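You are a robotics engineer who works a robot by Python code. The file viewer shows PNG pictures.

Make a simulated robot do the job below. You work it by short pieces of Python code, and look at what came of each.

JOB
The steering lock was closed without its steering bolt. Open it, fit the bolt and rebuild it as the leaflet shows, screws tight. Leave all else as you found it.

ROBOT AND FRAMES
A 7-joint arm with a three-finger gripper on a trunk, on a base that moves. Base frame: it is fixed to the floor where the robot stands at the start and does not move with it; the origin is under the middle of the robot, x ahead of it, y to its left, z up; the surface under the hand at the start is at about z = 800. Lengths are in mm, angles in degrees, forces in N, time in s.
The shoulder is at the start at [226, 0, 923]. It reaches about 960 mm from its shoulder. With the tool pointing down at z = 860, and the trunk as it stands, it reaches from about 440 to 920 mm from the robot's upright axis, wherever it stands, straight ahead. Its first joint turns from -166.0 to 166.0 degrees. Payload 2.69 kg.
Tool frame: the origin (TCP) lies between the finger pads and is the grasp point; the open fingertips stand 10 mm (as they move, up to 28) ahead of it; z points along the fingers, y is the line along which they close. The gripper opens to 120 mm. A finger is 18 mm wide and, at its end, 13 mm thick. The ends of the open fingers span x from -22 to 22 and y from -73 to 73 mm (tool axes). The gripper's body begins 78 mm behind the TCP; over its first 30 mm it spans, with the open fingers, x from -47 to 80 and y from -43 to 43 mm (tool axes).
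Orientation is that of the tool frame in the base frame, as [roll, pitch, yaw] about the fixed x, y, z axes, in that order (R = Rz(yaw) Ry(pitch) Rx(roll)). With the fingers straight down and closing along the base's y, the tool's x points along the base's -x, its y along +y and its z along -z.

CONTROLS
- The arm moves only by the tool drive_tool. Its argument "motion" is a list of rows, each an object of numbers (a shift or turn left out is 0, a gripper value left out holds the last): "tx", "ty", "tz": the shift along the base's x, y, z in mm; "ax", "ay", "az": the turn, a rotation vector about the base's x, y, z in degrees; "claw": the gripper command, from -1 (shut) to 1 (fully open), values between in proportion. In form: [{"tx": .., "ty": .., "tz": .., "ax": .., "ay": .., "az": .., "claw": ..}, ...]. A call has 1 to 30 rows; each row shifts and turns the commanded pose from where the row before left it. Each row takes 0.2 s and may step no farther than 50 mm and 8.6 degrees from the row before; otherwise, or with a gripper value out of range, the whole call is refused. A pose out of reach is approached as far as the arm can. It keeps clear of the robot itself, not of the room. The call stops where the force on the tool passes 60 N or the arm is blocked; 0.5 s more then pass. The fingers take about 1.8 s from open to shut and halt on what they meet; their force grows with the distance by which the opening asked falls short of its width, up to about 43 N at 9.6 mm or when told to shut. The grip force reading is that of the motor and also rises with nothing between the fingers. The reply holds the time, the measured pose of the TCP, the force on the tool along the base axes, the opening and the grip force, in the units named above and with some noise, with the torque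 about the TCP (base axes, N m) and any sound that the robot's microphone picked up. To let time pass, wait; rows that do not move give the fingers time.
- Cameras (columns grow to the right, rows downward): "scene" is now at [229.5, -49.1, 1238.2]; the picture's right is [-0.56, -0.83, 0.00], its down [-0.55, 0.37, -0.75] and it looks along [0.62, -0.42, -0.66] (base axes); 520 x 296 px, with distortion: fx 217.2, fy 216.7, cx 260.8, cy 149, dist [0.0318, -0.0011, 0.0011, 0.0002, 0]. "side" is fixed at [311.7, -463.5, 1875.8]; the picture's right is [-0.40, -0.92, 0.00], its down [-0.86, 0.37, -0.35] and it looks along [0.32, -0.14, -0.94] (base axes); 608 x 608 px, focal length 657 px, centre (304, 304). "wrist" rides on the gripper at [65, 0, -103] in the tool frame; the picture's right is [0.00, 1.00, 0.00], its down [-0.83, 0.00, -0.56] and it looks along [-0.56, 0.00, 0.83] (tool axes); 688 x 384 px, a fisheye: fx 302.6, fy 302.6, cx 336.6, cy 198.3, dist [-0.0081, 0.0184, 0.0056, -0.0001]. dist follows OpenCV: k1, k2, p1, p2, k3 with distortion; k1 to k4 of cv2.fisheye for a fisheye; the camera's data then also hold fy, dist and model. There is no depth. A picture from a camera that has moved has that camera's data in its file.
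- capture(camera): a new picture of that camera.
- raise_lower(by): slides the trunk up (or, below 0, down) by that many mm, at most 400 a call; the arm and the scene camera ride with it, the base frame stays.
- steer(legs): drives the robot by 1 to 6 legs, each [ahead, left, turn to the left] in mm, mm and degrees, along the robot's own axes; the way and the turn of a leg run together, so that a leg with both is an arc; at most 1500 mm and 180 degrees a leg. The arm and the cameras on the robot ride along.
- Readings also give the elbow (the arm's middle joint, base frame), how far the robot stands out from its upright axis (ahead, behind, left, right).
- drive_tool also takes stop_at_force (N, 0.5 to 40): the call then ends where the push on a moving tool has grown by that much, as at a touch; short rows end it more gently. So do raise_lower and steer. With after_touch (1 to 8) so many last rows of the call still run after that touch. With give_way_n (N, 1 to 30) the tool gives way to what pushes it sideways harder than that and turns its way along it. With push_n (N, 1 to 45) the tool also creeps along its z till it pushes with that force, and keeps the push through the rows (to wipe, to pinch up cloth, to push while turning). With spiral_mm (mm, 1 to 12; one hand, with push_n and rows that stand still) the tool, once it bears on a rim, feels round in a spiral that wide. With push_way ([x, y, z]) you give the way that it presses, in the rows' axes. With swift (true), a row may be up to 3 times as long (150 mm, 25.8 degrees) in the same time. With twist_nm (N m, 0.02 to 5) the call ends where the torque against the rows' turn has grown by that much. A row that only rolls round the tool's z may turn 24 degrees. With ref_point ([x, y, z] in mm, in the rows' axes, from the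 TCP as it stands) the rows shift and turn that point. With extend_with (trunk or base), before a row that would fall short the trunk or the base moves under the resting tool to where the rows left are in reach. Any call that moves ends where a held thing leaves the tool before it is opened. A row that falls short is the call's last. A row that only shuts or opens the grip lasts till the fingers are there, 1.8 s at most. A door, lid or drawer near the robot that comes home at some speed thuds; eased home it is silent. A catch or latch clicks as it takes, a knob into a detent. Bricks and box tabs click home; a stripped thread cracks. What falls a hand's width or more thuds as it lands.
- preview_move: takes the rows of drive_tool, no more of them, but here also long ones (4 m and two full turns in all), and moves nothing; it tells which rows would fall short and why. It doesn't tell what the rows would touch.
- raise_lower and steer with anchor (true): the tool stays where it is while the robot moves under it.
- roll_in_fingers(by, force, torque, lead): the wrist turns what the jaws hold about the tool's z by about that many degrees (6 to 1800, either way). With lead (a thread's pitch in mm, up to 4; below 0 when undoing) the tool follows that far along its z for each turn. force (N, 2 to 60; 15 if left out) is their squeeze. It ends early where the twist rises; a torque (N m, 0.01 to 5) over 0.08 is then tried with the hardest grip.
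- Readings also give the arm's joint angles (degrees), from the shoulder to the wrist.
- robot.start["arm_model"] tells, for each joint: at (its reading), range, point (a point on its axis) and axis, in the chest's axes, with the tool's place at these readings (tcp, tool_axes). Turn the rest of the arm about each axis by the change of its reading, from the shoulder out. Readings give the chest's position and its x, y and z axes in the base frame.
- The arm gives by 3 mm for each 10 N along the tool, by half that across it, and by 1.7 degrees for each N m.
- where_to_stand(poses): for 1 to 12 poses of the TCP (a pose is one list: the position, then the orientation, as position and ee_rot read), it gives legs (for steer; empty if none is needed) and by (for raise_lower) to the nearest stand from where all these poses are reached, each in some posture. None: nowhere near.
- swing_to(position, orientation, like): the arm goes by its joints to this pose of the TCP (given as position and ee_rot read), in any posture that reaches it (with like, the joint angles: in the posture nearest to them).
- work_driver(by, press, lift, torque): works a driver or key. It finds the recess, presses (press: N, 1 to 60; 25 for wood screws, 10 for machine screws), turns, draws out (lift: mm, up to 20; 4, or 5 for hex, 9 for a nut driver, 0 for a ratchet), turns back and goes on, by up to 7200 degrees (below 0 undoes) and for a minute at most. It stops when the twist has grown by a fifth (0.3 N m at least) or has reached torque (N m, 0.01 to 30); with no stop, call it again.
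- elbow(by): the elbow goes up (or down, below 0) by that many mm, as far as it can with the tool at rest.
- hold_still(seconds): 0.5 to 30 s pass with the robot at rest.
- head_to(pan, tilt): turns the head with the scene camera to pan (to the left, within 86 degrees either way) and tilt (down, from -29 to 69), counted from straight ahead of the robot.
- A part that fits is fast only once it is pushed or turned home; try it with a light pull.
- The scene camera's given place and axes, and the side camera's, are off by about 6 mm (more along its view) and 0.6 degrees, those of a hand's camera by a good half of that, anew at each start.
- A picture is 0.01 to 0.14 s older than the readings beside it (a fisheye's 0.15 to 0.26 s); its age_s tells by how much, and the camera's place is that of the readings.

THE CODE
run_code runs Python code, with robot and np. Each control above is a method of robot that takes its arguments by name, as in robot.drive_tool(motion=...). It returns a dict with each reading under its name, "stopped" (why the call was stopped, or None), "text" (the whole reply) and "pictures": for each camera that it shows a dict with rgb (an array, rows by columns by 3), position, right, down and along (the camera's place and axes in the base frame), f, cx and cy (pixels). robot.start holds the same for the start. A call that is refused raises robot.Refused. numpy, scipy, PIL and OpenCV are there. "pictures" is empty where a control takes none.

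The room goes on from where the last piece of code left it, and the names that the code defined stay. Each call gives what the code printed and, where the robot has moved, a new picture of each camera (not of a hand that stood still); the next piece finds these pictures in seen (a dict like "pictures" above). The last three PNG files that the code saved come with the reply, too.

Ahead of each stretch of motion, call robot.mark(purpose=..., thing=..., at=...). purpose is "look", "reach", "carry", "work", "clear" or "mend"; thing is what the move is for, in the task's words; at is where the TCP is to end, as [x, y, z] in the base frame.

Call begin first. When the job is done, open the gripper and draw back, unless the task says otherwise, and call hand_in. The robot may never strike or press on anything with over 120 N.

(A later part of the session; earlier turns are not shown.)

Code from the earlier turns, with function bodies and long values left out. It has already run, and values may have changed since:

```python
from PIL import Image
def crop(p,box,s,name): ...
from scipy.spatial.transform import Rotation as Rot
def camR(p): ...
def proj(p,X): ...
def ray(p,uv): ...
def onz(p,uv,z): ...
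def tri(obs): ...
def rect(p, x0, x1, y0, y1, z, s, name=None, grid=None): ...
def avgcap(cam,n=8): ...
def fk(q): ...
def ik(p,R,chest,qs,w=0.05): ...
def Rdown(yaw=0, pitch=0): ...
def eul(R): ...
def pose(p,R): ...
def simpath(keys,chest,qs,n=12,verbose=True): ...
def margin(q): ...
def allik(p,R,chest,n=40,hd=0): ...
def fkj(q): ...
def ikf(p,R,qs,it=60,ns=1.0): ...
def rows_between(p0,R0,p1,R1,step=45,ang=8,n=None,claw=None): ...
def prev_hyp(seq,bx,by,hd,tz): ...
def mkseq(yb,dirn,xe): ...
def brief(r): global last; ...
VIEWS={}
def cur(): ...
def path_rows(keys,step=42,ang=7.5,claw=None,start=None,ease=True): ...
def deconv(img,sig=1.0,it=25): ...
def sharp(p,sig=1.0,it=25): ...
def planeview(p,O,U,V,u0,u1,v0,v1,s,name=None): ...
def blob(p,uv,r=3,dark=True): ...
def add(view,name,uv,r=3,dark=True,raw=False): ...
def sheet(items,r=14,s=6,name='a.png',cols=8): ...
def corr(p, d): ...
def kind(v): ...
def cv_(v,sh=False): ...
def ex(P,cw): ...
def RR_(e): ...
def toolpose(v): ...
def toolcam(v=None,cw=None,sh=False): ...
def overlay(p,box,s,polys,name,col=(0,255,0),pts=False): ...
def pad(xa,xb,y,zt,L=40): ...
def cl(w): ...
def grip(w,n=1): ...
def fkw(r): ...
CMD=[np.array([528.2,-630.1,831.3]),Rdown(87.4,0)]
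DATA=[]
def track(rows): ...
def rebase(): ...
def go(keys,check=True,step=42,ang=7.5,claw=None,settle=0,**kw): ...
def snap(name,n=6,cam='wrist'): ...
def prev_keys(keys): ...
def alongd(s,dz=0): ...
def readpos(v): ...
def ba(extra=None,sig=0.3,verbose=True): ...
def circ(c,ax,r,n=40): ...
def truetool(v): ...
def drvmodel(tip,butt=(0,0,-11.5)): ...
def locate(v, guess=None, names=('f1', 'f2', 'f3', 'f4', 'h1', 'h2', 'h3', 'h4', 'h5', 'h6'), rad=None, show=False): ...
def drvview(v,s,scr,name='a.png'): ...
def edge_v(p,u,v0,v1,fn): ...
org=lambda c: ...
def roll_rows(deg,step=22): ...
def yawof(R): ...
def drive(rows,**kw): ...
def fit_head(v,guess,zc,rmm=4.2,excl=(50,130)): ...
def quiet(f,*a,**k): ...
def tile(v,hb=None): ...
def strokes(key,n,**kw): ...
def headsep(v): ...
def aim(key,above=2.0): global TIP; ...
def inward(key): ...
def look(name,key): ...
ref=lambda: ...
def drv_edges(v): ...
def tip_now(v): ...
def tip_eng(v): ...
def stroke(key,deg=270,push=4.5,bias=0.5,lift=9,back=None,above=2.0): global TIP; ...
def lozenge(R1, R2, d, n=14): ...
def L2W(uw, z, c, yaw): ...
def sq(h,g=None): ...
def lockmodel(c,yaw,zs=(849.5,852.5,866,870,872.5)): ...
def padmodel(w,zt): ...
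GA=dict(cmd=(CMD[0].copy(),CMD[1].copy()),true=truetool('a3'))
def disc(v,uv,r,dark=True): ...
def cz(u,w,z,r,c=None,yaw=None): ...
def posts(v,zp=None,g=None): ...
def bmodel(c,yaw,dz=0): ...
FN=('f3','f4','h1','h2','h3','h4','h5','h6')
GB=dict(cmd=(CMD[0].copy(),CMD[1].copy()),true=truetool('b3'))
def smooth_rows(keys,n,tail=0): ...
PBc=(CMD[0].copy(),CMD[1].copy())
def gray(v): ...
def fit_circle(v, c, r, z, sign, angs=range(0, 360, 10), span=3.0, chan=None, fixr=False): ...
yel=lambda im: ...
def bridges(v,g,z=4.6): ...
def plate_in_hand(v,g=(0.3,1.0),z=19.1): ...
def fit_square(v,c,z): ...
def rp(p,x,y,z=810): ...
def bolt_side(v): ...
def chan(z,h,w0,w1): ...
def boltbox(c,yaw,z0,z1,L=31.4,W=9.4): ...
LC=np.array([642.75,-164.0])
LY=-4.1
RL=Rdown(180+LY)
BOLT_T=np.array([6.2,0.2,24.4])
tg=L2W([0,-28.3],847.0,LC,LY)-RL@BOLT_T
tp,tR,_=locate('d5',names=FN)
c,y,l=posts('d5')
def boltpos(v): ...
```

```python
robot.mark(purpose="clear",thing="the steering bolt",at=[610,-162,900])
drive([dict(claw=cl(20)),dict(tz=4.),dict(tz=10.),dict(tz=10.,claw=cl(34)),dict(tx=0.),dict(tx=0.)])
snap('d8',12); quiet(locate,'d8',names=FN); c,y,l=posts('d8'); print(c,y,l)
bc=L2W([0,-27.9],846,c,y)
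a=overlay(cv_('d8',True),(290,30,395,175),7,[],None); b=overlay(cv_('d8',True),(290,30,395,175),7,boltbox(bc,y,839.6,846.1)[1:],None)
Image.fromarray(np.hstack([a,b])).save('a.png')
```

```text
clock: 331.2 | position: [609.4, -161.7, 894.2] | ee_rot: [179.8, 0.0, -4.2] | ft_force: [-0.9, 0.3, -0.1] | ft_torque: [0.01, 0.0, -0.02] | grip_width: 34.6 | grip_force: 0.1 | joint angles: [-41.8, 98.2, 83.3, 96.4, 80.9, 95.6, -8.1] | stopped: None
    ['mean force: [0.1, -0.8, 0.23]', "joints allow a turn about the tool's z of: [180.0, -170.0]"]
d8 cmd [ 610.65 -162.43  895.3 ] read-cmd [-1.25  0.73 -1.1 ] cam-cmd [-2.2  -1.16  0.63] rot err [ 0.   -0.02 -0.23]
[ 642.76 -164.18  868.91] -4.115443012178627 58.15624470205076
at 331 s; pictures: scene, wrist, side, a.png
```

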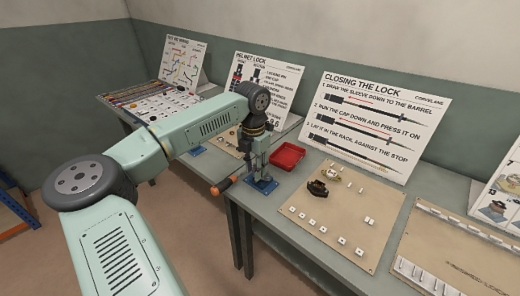

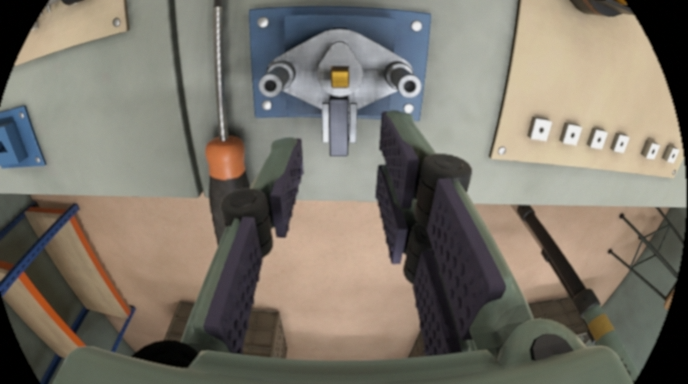

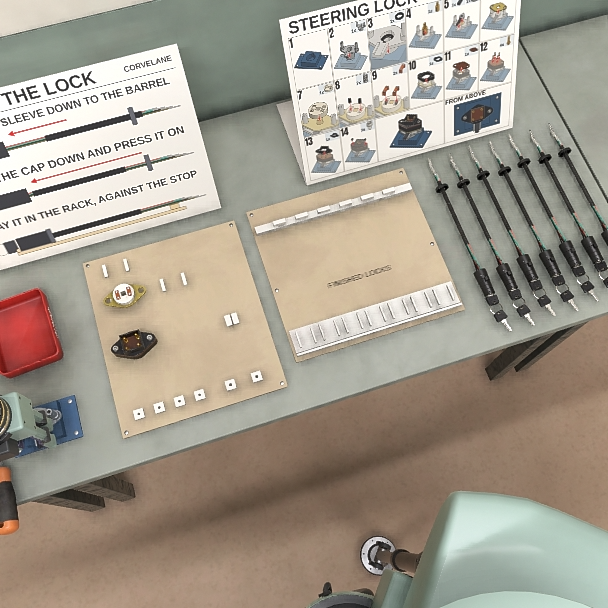

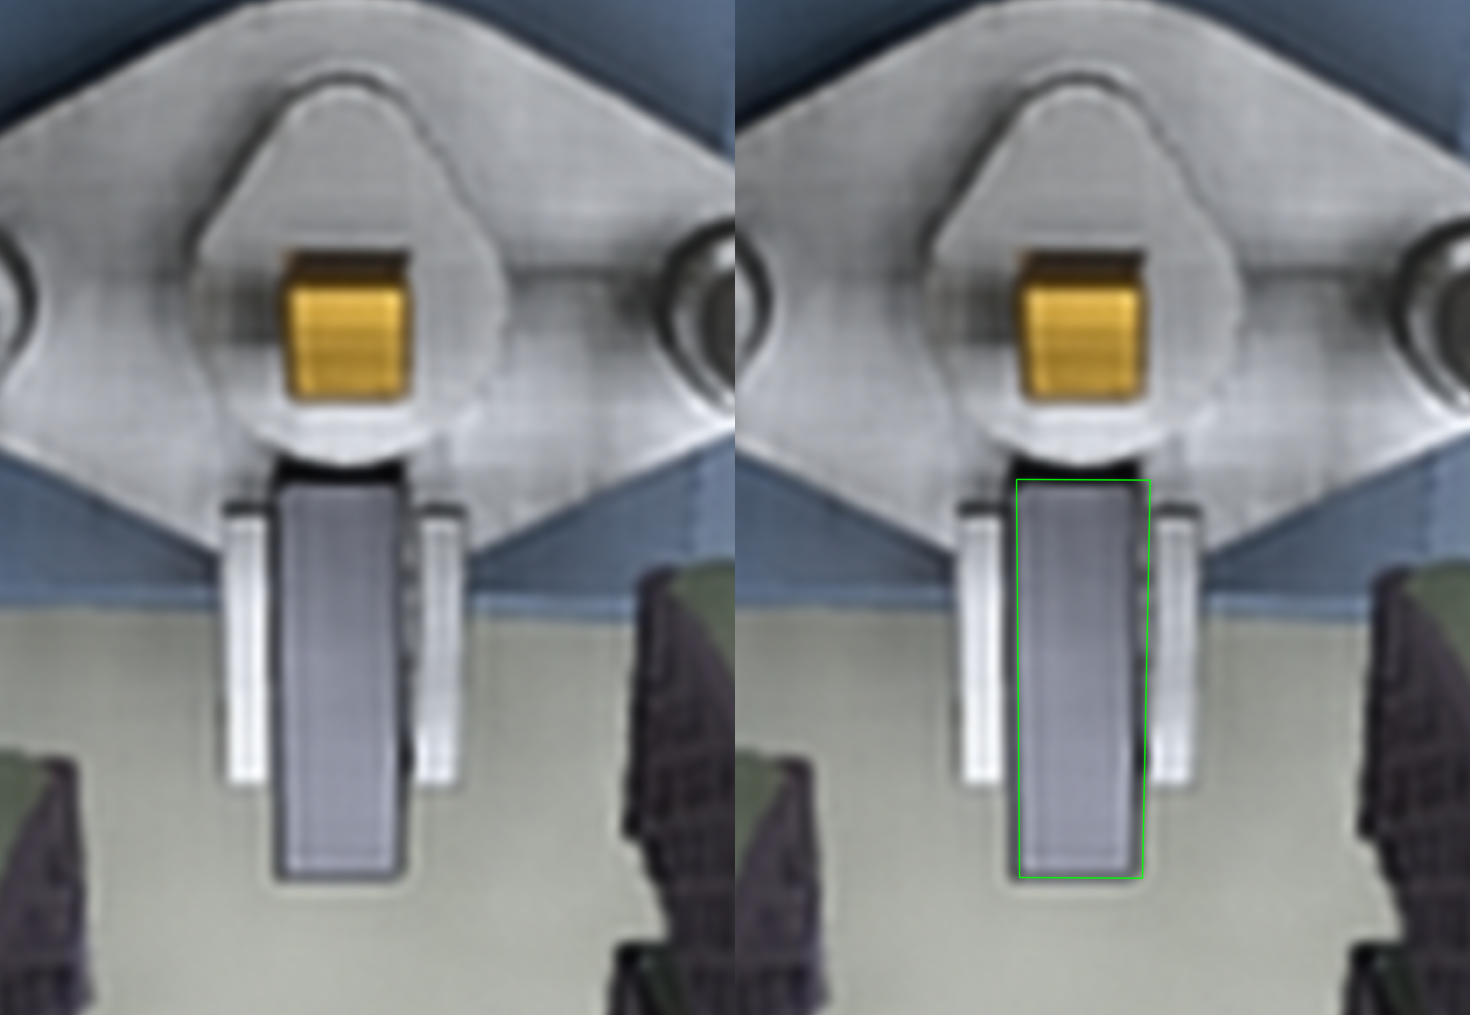

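```python
RBp=Rot.from_euler('z',0.75,degrees=True).as_matrix()@PBc[1]; pB=PBc[0]+PBc[1]@[-0.28,4.5,0]
robot.mark(purpose="reach",thing="the yellow plate with the rotor",at=[float(a) for a in pB])
go([(CMD[0]+[3,-6,20],CMD[1]),([690,-250,918],RBp),(pB+[-6,6,55],RBp),(pB+[0,0,22],RBp)],step=40,claw=cl(86))
go([(pB+[0,0,0.3],RBp)],step=7,settle=2,stop_at_force=3)
snap('e1',10); cB,yB,sB=plate_in_hand('e1',(0.0,1.0))
crop(sharp(VIEWS['e1']),(215,80,470,260),5.4,'a.png')
```

```text
clock: 333.4 | position: [805.1, -354.8, 850.0] | ee_rot: [179.9, 0.1, -3.4] | ft_force: [-0.8, -0.8, -0.1] | ft_torque: [0.0, 0.0, -0.01] | grip_width: 85.6 | grip_force: 0.0 | joint angles: [-2.5, 96.8, 91.3, 69.7, 83.1, 91.2, -20.6] | stopped: None
    ["joints allow a turn about the tool's z of: [190.0, -150.0]"]
clock: 334.9 | position: [804.2, -352.7, 830.0] | ee_rot: [179.9, 0.0, -3.4] | ft_force: [0.9, -0.2, -0.8] | ft_torque: [-0.02, -0.01, 0.02] | grip_width: 85.6 | grip_force: 0.0 | joint angles: [-2.8, 95.2, 92.4, 70.5, 84.2, 89.4, -21.0] | stopped: None
    ['mean force: [0.14, -0.49, 0.03]', "joints allow a turn about the tool's z of: [190.0, -150.0]"]
e1 cmd [ 804.22 -353.07  832.8 ] read-cmd [-0.02  0.37 -2.8 ] cam-cmd [ 0.12  0.06 -2.72] rot err [-0.01 -0.15 -0.29]
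e1 plate [-2.3   0.45] yaw 0.08 sep 60.04 r 5.48 5.36 | square [-0.05  0.07] yaw -0.45 half 4.39
at 335 s; pictures: scene, wrist, side, a.png
```

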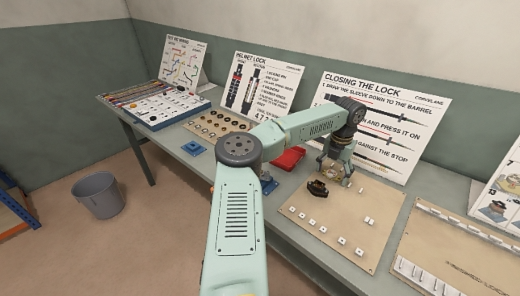

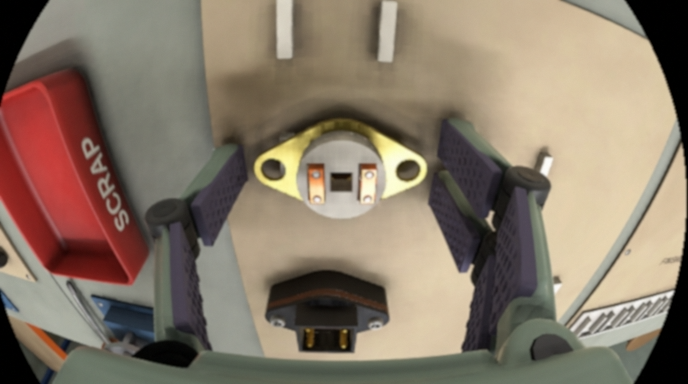

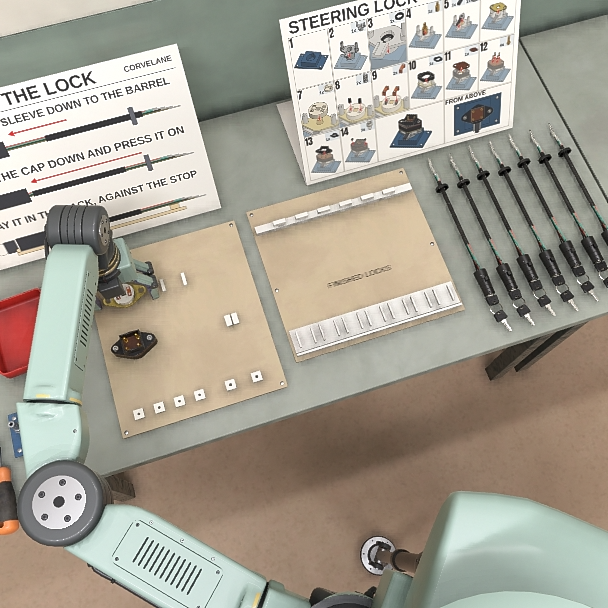

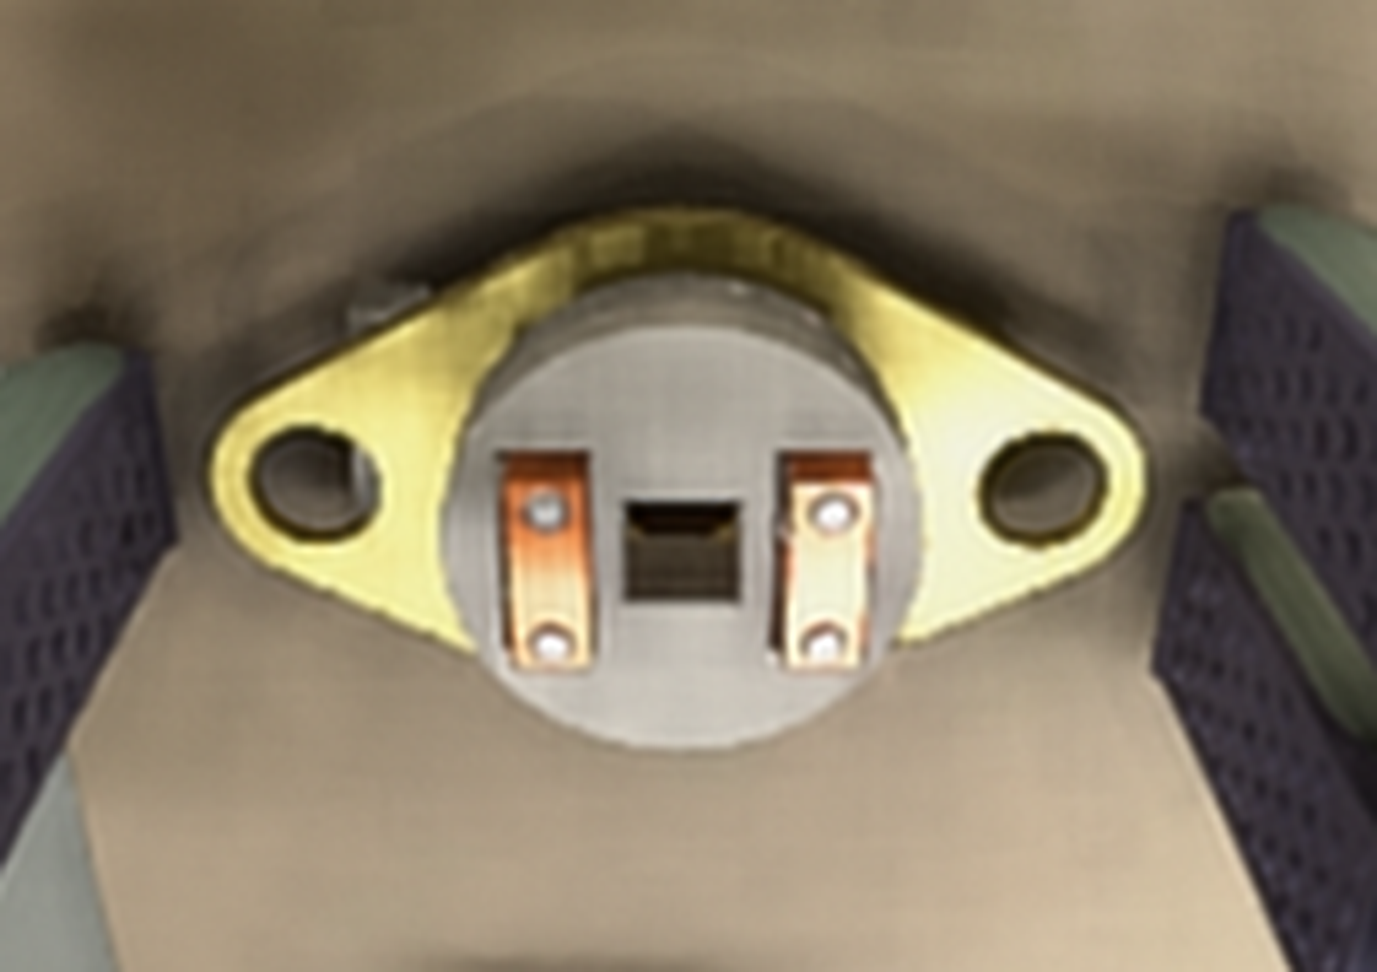

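```python
import inspect
robot.mark(purpose='reach',thing='yellow plate with rotor',at=[804,-352.5,833.6])
r=drive([dict(tx=-0.3,ty=0.3,tz=1.5,claw=cl(80)),dict(tx=-0.3,ty=0.2,tz=1.4),dict(tx=0.),dict(tx=0.)])
p=snap('e2')
plate_in_hand('e2',(-0.5,0.5))
from PIL import Image
Image.fromarray(np.clip(VIEWS['e2']['rgb'],0,255).astype(np.uint8)).resize((1376,768),Image.LANCZOS).save('e2.png')
```

```text
clock: 335.8 | position: [803.1, -353.2, 832.6] | ee_rot: [179.9, 0.0, -3.3] | ft_force: [0.6, -0.3, -0.8] | ft_torque: [-0.02, 0.0, 0.0] | grip_width: 79.5 | grip_force: 0.0 | joint angles: [-2.9, 95.4, 92.2, 70.6, 84.0, 89.6, -20.9] | stopped: None
    ['mean force: [0.38, -0.07, 0.18]', "joints allow a turn about the tool's z of: [190.0, -150.0]"]
e2 cmd [ 803.62 -352.57  835.7 ] read-cmd [-0.52 -0.63 -3.1 ] cam-cmd [-0.98 -0.46 -2.75] rot err [ 0.01 -0.1  -0.24]
e2 plate [-0.07  1.17] yaw -0.05 sep 58.47 r 5.38 5.3 | square [0.08 0.1 ] yaw 0.08 half 4.26
at 336 s; pictures: scene, wrist, side, e2.png
```

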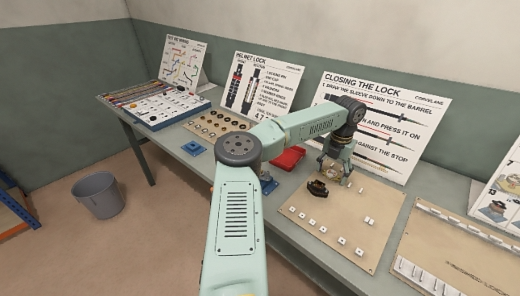

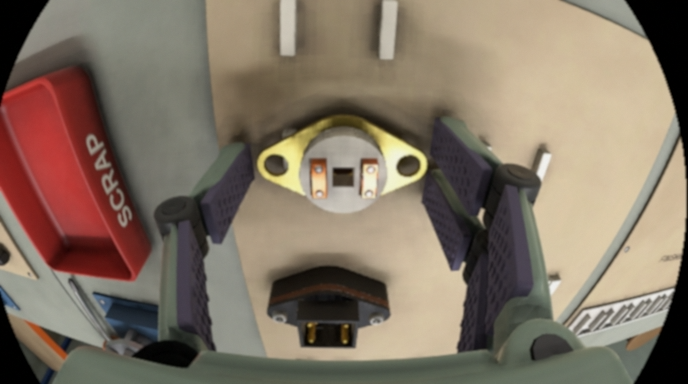

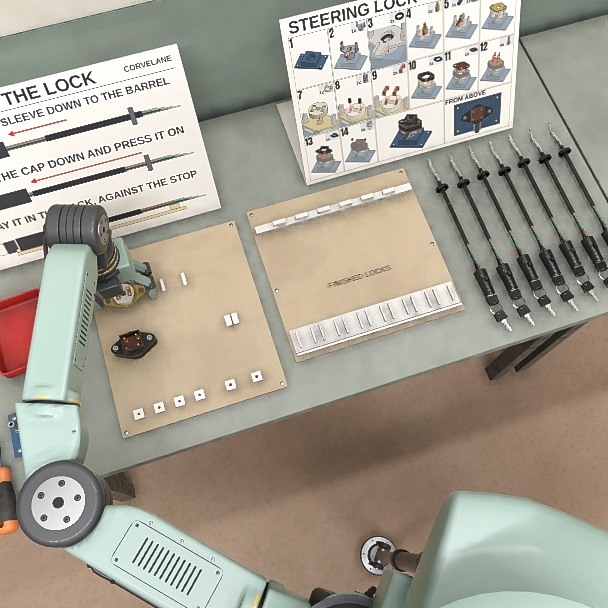

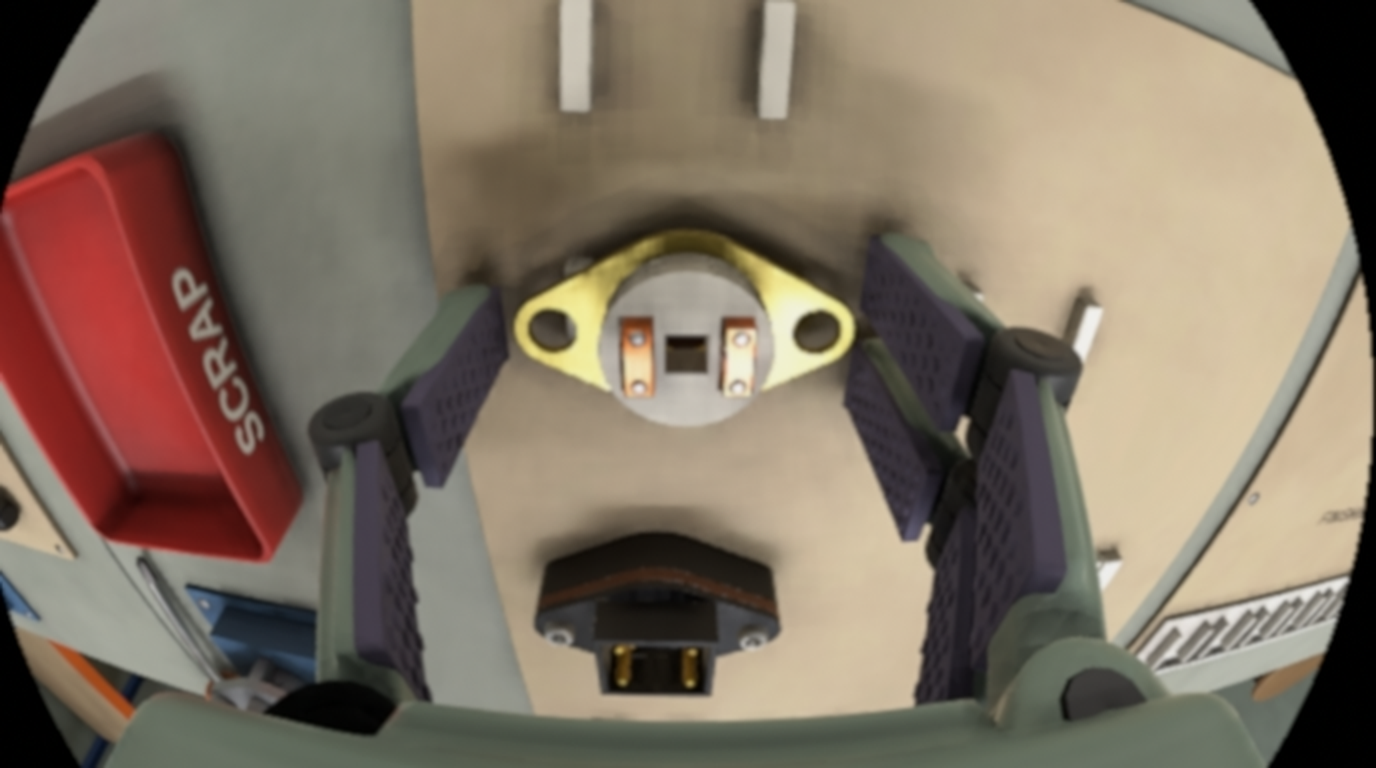

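```python
r=drive([dict(claw=cl(74)),dict(claw=cl(68)),dict(tx=0.),dict(tx=0.)])
p=snap('e3')
plate_in_hand('e3',(0,1))
def big(v,name,box=(190,70,500,260),s=4):
    q=dict(VIEWS[v]); q['rgb']=np.clip(q['rgb'],0,255).astype(np.uint8); crop(q,box,s,name)
big('e3','e3.png')
```

```text
clock: 337.2 | position: [803.1, -353.1, 832.8] | ee_rot: [179.9, 0.0, -3.3] | ft_force: [0.1, -1.0, 0.4] | ft_torque: [0.04, 0.03, 0.0] | grip_width: 73.6 | grip_force: 20.9 | joint angles: [-2.9, 95.5, 92.2, 70.6, 84.0, 89.7, -20.9] | stopped: None
    ['mean force: [-0.14, -0.14, 0.2]', "joints allow a turn about the tool's z of: [190.0, -150.0]"]
e3 cmd [ 803.62 -352.57  835.7 ] read-cmd [-0.52 -0.53 -2.9 ] cam-cmd [-0.97 -0.4  -2.46] rot err [ 0.05 -0.1  -0.22]
e3 plate [-0.02  0.97] yaw 0.01 sep 58.46 r 5.33 5.25 | square [0.15 0.24] yaw 0.33 half 4.21
at 337 s; pictures: scene, wrist, side, e3.png
```

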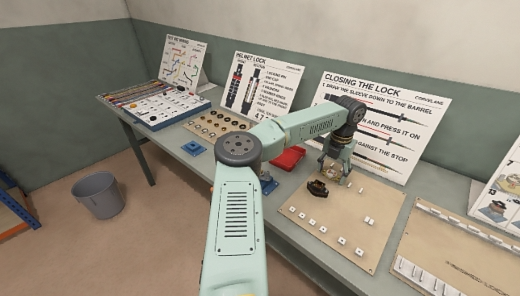

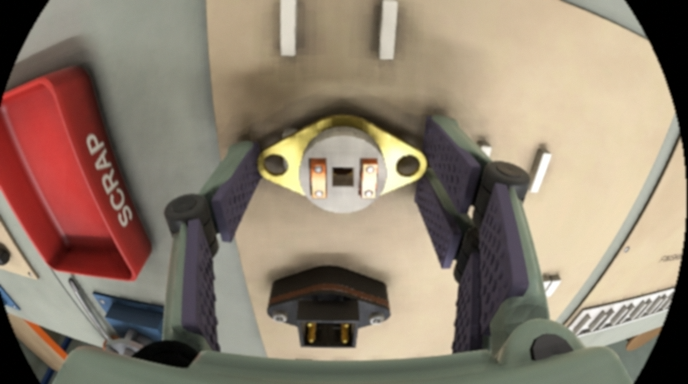

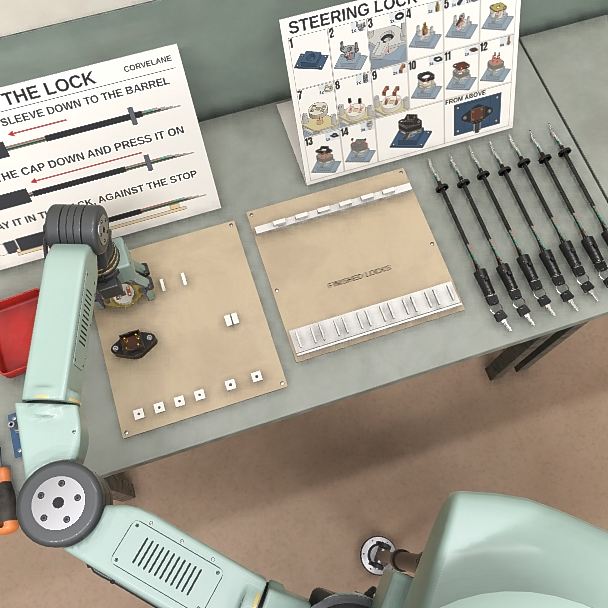

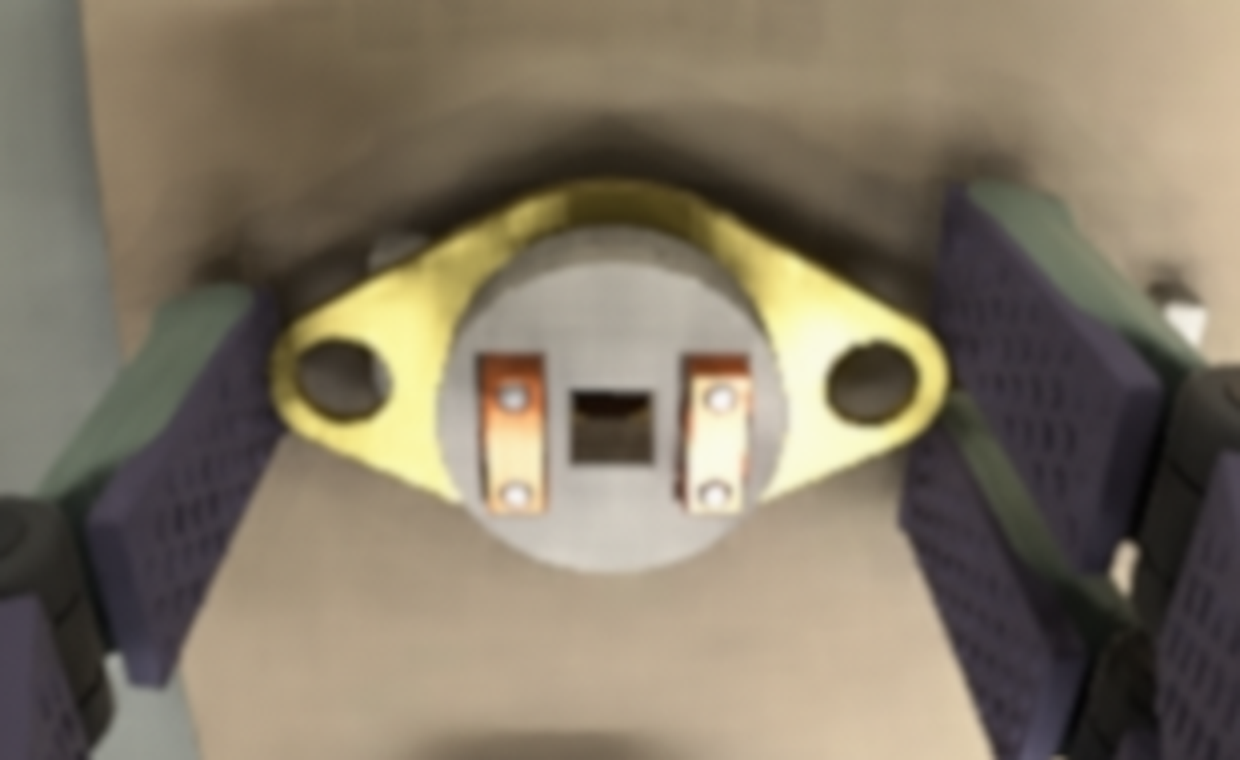

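```python
for d in DATA:
    if d[0][0] in 'abde': print(d[0],'cmd',d[1],'read-cmd',d[2]-d[1],'cam-cmd',d[3]-d[1],np.round(d[4],0))
print(LC,LY,GB,GA)
big('b5','b5.png'); big('d8','d8.png',(150,40,540,320),3)
```

```text
a1 cmd [ 642.8 -164.   930. ] read-cmd [-2.8  1.3 -0.6] cam-cmd [-2.52  0.87 -2.02] [-36.  99.  81.  89.  81. 100.  -7.]
a2 cmd [ 644.   -164.45  879.2 ] read-cmd [ 0.2   0.65 -2.1 ] cam-cmd [-0.71  0.52 -2.03] [-36.  96.  84.  91.  84.  96.  -8.]
a3 cmd [ 643.   -164.55  879.2 ] read-cmd [-0.4   0.35 -1.4 ] cam-cmd [-0.9  -0.13 -0.93] [-36.  96.  84.  91.  84.  96.  -8.]
a4 cmd [ 643.   -164.55  887.2 ] read-cmd [ 0.6   0.05 -2.2 ] cam-cmd [1.41 0.67 0.21] [-36.  96.  84.  90.  84.  96.  -8.]
a5 cmd [ 712.  -340.   832.9] read-cmd [-0.9  0.2  0. ] cam-cmd [-2.77  0.51 -0.41] [-18.  94.  89.  94.  86.  91. -29.]
a6 cmd [ 712.  -340.   832.9] read-cmd [-0.9  0.2  0. ] cam-cmd [-2.7   0.51 -0.49] [-18.  94.  89.  94.  86.  91. -29.]
b1 cmd [ 643.5 -164.5  905. ] read-cmd [0. 1. 0.] cam-cmd [-0.03  0.32 -0.85] [-36.  98.  83.  90.  82.  97.  -7.]
b2 cmd [ 642.98 -163.4   869.29] read-cmd [-1.38  0.7   0.11] cam-cmd [-1.85  0.51 -0.13] [-37.  95.  85.  91.  85.  95.  -8.]
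b3 cmd [ 643.78 -163.25  868.29] read-cmd [-0.78 -0.05  0.41] cam-cmd [-0.9  -1.07  0.41] [-37.  95.  85.  91.  85.  95.  -8.]
b4 cmd [ 643.78 -163.25  880.29] read-cmd [-0.08  0.95 -0.09] cam-cmd [-1.32  1.21 -0.31] [-36.  96.  84.  91.  84.  96.  -8.]
b5 cmd [ 643.78 -163.25  892.89] read-cmd [-0.28  0.05 -1.29] cam-cmd [-2.53 -1.38  0.22] [-36.  97.  83.  90.  83.  96.  -8.]
b6 cmd [ 804.8 -348.6  842.5] read-cmd [-0.4  1.7  0. ] cam-cmd [-0.66  0.47  0.43] [ -3.  95.  90.  70.  85.  91. -20.]
b7 cmd [ 804.8 -348.6  832.5] read-cmd [-0.6 -0.3  0. ] cam-cmd [-2.87  0.35  0.42] [ -3.  94.  91.  70.  86.  91. -20.]
b8 cmd [ 804.8 -348.6  832.5] read-cmd [-0.6 -0.2 -0.1] cam-cmd [-2.89  0.34  0.33] [ -3.  94.  91.  70.  86.  91. -20.]
b9 cmd [ 804.8 -348.6  832.5] read-cmd [-0.6 -0.2  0. ] cam-cmd [-2.89  0.34  0.33] [ -3.  94.  91.  70.  86.  91. -20.]
d1 cmd [ 629.12 -338.15  862.  ] read-cmd [0.08 0.35 1.8 ] cam-cmd [-1.28  0.23  1.09] [-29.  95.  84. 111.  84.  94.  35.]
d2 cmd [ 629.12 -338.15  862.  ] read-cmd [0.18 0.25 2.1 ] cam-cmd [-1.21  0.24  1.22] [-29.  95.  84. 111.  84.  94.  35.]
d3 cmd [ 635.71 -413.29  842.5 ] read-cmd [-0.81  2.09  1.3 ] cam-cmd [-2.6   2.25  0.82] [-21.  93.  86. 114.  86.  93.  23.]
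d4 cmd [ 636.31 -415.29  834.5 ] read-cmd [-2.41  0.49  2.2 ] cam-cmd [-2.39  1.83  1.37] [-21.  93.  87. 114.  86.  92.  22.]
d5 cmd [ 608.85 -161.83  880.4 ] read-cmd [-2.45  0.63 -2.5 ] cam-cmd [-3.57 -1.08 -2.36] [-42.  97.  84.  98.  82.  95.  -8.]
d6 cmd [ 610.65 -162.03  869.4 ] read-cmd [-1.15  2.03  1.7 ] cam-cmd [-2.48  0.31  2.58] [-42.  96.  85.  97.  83.  94.  -8.]
d7 cmd [ 610.65 -162.43  871.3 ] read-cmd [-1.85  1.43  0.  ] cam-cmd [-1.09  0.75 -1.01] [-42.  96.  85.  97.  83.  94.  -8.]
d8 cmd [ 610.65 -162.43  895.3 ] read-cmd [-1.25  0.73 -1.1 ] cam-cmd [-2.2  -1.16  0.63] [-42.  98.  83.  96.  81.  96.  -8.]
e1 cmd [ 804.22 -353.07  832.8 ] read-cmd [-0.02  0.37 -2.8 ] cam-cmd [ 0.12  0.06 -2.72] [ -3.  95.  92.  70.  84.  89. -21.]
e2 cmd [ 803.62 -352.57  835.7 ] read-cmd [-0.52 -0.63 -3.1 ] cam-cmd [-0.98 -0.46 -2.75] [ -3.  95.  92.  71.  84.  90. -21.]
e3 cmd [ 803.62 -352.57  835.7 ] read-cmd [-0.52 -0.53 -2.9 ] cam-cmd [-0.97 -0.4  -2.46] [ -3.  96.  92.  71.  84.  90. -21.]
[ 642.75 -164.  ] -4.1 {'cmd': (array([ 643.78, -163.25,  868.29]), array([[ 1.  , -0.07, -0.  ],
       [-0.07, -1.  ,  0.  ],
       [ 0.  ,  0.  , -1.  ]])), 'true': (array([ 642.72, -162.69,  868.8 ]), array([[ 1.  , -0.07,  0.  ],
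       [-0.07, -1.  ,  0.  ],
       [ 0.  , -0.  , -1.  ]]))} {'cmd': (array([ 643.  , -164.55,  879.2 ]), array([[ 1.  , -0.07, -0.  ],
       [-0.07, -1.  ,  0.  ],
       [ 0.  ,  0.  , -1.  ]])), 'true': (array([ 642.29, -163.77,  877.78]), array([[ 1.  , -0.07, -0.  ],
       [-0.07, -1.  ,  0.  ],
       [-0.  , -0.  , -1.  ]]))}
at 337 s; pictures: b5.png, d8.png
```

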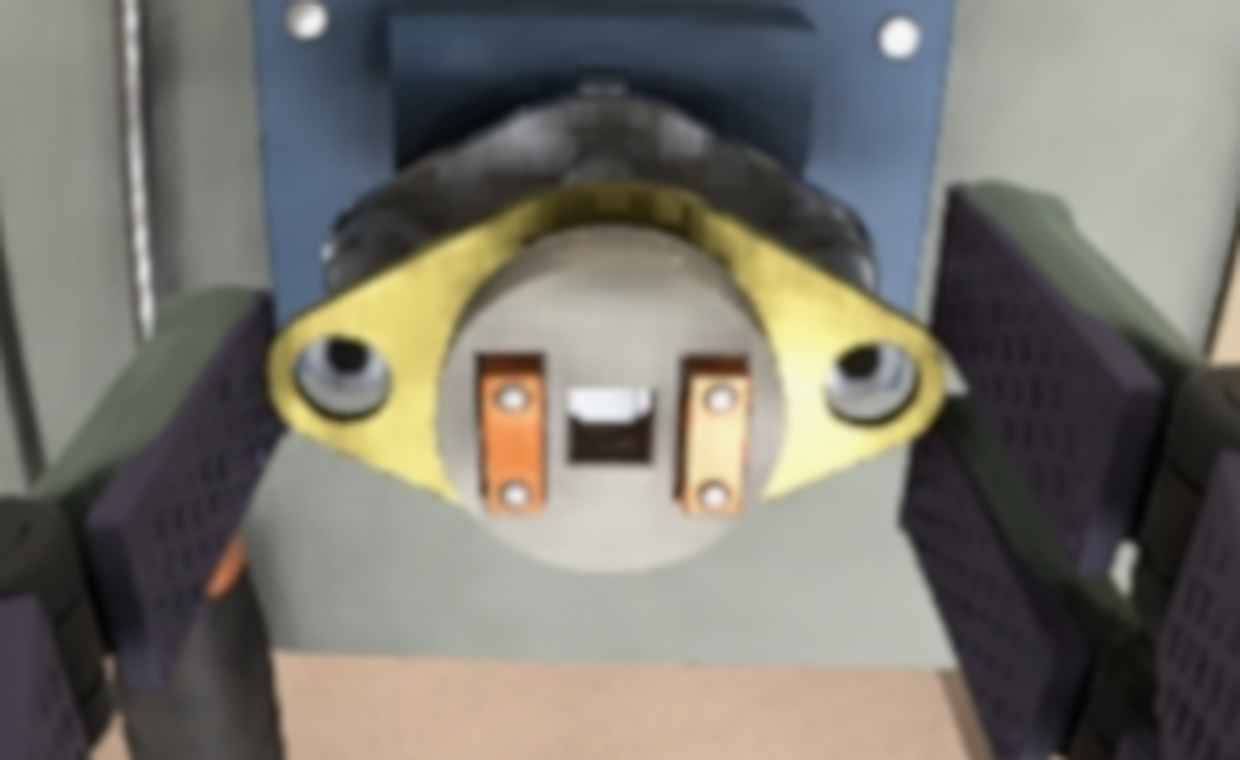

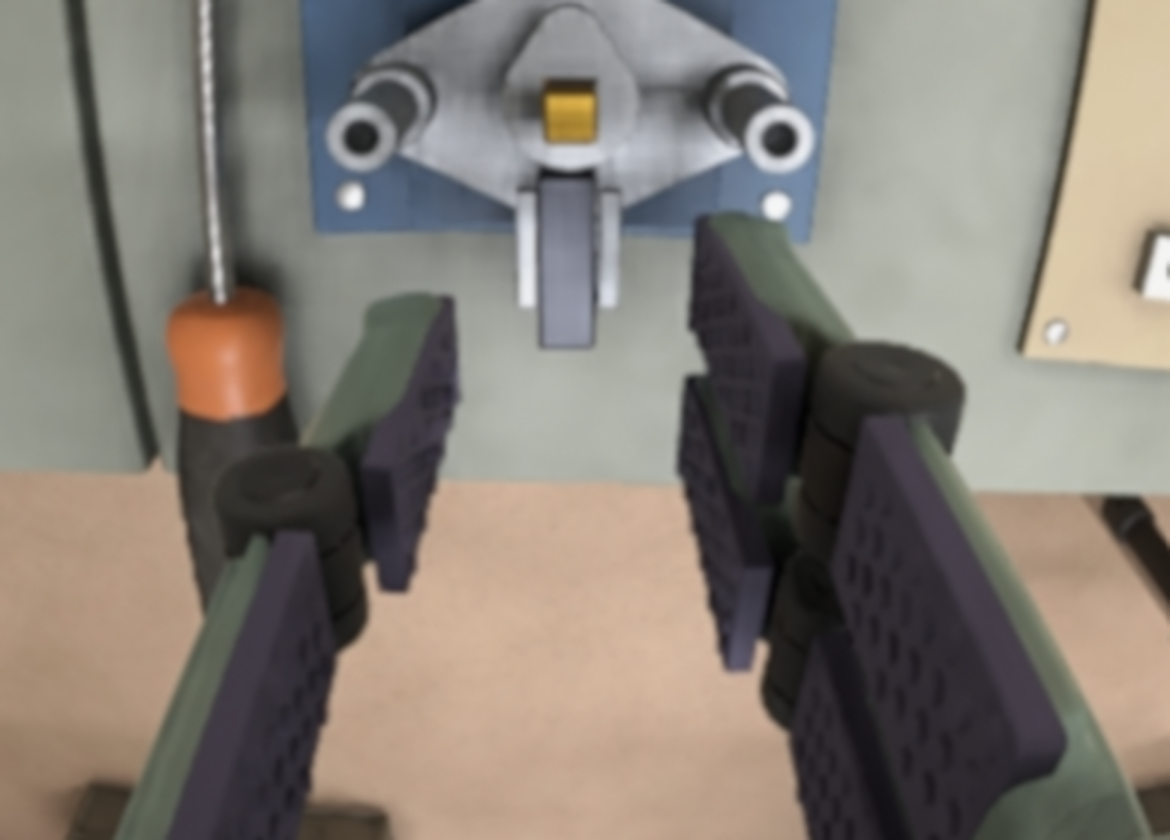

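```python
R1=Rdown(180-4.0); R0=CMD[1]
tgt=np.array([643.8,-163.6,896.0])
robot.mark(purpose='carry',thing='yellow plate with rotor',at=[642.7,-163.5,868.8])
keys=[((803.4,-352.2,858),R0),((790,-335,895),R0),((725,-258,916),R1),((660,-182,915),R1),((645.5,-165.5,906),R1),(tgt,R1)]
rows=smooth_rows(keys,20,2)
print(robot.preview_move(motion=rows)['text'][:100]); print(max(np.linalg.norm([r.get('tx',0),r.get('ty',0),r.get('tz',0)]) for r in rows))
r=drive(rows)
p=snap('e4'); plate_in_hand('e4',(0,1)); tp,tR,_=locate('e4'); print(yawof(tR))
print(locate('b5')[0])
big('e4','e4.png')
```

```text
every row is in reach
25.171170599092513
clock: 341.7 | position: [641.7, -164.0, 893.5] | ee_rot: [179.7, 0.2, -3.8] | ft_force: [-0.1, -0.5, -1.0] | ft_torque: [0.03, 0.0, 0.02] | grip_width: 73.6 | grip_force: 21.1 | joint angles: [-36.5, 99.3, 85.0, 90.0, 80.4, 95.0, -7.2] | stopped: None
    ['mean force: [-0.29, 0.18, -0.75]', "joints allow a turn about the tool's z of: [180.0, -170.0]"]
e4 cmd [ 643.8 -163.6  896. ] read-cmd [-2.1 -0.4 -2.5] cam-cmd [-1.94 -0.2  -2.54] rot err [-0.27  0.19  0.23]
e4 plate [0.03 0.98] yaw 0.07 sep 58.44 r 5.46 5.39 | square [0.24 0.25] yaw 0.09 half 4.27
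locate {'f3': [0.0, 0.3], 'f4': [-1.2, -0.1], 'h1': [-0.1, 0.0], 'h2': [-0.1, -0.1], 'h3': [0.2, -0.0], 'h4': [0.1, 0.0], 'h5': [-0.1, 0.0], 'h6': [0.0, -0.1]}
  true tcp [ 641.48 -162.94  893.69] true-cmd [-2.32  0.66 -2.31] true-read [-0.22  1.06  0.19]
176.24283813776498
locate {'f3': [0.1, 0.2], 'f4': [-0.7, -0.0], 'h2': [-0.1, -0.1], 'h3': [0.1, -0.0], 'h4': [0.1, -0.0], 'h5': [-0.1, 0.0], 'h6': [-0.0, 0.0]}
  true tcp [ 642.06 -163.68  892.54] true-cmd [-1.74 -0.08 -3.46] true-read [-1.44 -0.48  0.94]
[ 642.06 -163.68  892.54]
at 342 s; pictures: scene, wrist, side, e4.png
```

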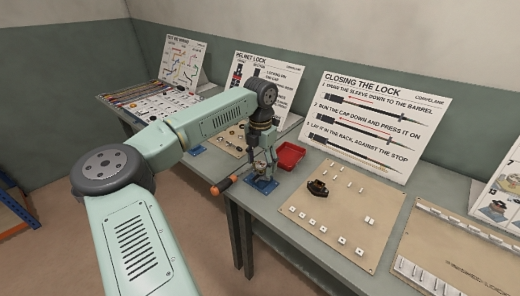

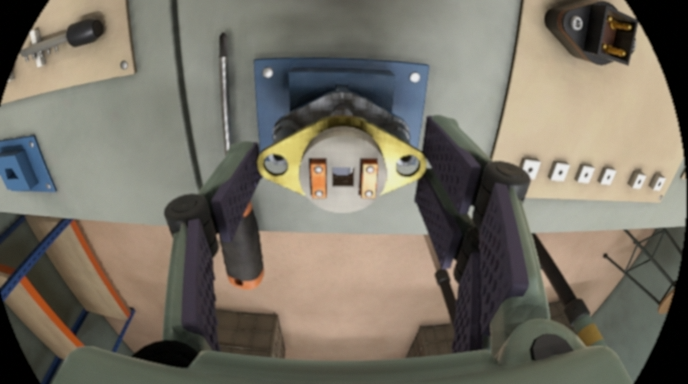

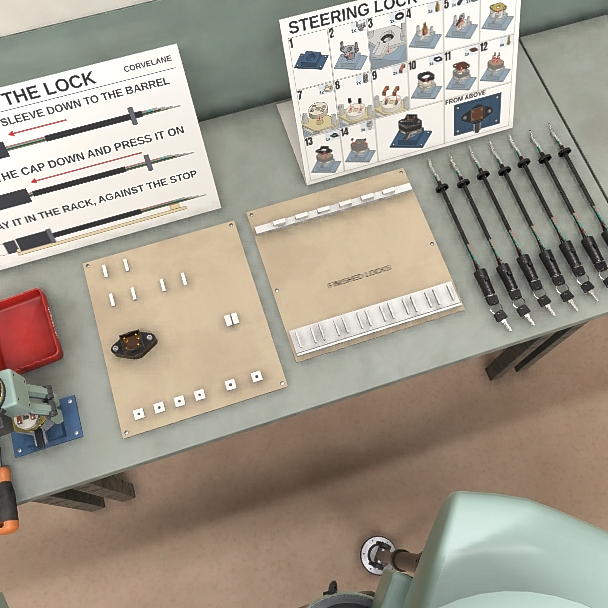

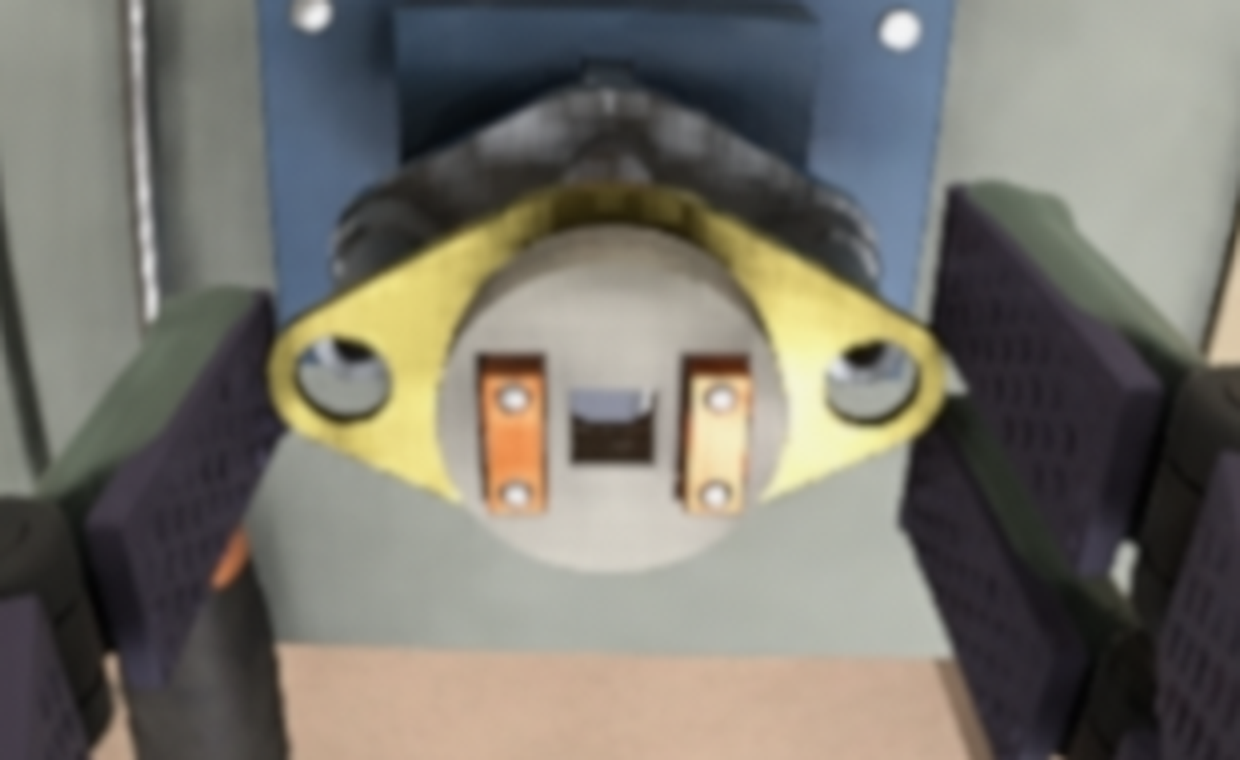

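```python
locate('d8'); print(posts('d8'))
r=drive([dict(tx=0.7,ty=-0.1,tz=-0.6,az=-0.15),dict(tx=0.6,ty=-0.05,tz=-0.9,az=-0.15),dict(tx=0.),dict(tx=0.)],stop_at_force=3)
p=snap('e5'); c,yw,_=plate_in_hand('e5',(0,1)); tp,tR,_=locate('e5'); print(yawof(tR), tp+tR@np.r_[c,22.1])
big('e5','e5.png')
```

```text
locate {'f1': [0.2, 0.4], 'f2': [0.1, -0.1], 'f3': [-0.1, 0.3], 'f4': [-0.7, -0.2], 'h1': [-0.1, 0.1], 'h2': [-0.1, -0.2], 'h3': [0.1, -0.0], 'h4': [0.2, 0.1], 'h5': [-0.1, -0.0], 'h6': [0.0, 0.0]}
  true tcp [ 608.79 -161.87  894.57] true-cmd [-35.01   1.73  -1.43] true-read [-0.61 -0.17  0.37]
(array([ 642.73, -164.37,  868.91]), np.float64(-4.111238436022882), np.float64(57.95011053403484))
clock: 342.7 | position: [644.6, -163.4, 892.8] | ee_rot: [179.7, 0.2, -4.4] | ft_force: [0.9, 0.5, 0.1] | ft_torque: [0.03, -0.01, 0.0] | grip_width: 73.6 | grip_force: 20.7 | joint angles: [-36.1, 99.2, 85.1, 89.6, 80.5, 94.9, -6.7] | stopped: None
    ['mean force: [-0.02, 0.4, -0.99]', "joints allow a turn about the tool's z of: [180.0, -170.0]"]
e5 cmd [ 645.1  -163.75  894.5 ] read-cmd [-0.5   0.35 -1.7 ] cam-cmd [-2.04 -0.67 -1.85] rot err [-0.21  0.1   0.03]
e5 plate [0.08 1.02] yaw 0.12 sep 58.45 r 5.47 5.38 | square [0.21 0.2 ] yaw 0.05 half 4.28
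locate {'f3': [0.1, 0.3], 'f4': [-0.7, -0.1], 'h2': [-0.1, -0.1], 'h3': [0.1, -0.1], 'h4': [-0.0, 0.1], 'h5': [-0.1, 0.0], 'h6': [0.0, 0.1]}
  true tcp [ 643.91 -163.56  893.07] true-cmd [-1.19  0.19 -1.43] true-read [-0.69 -0.16  0.27]
175.68307749006138 [ 643.88 -164.66  870.98]
at 343 s; pictures: scene, wrist, side, e5.png
```

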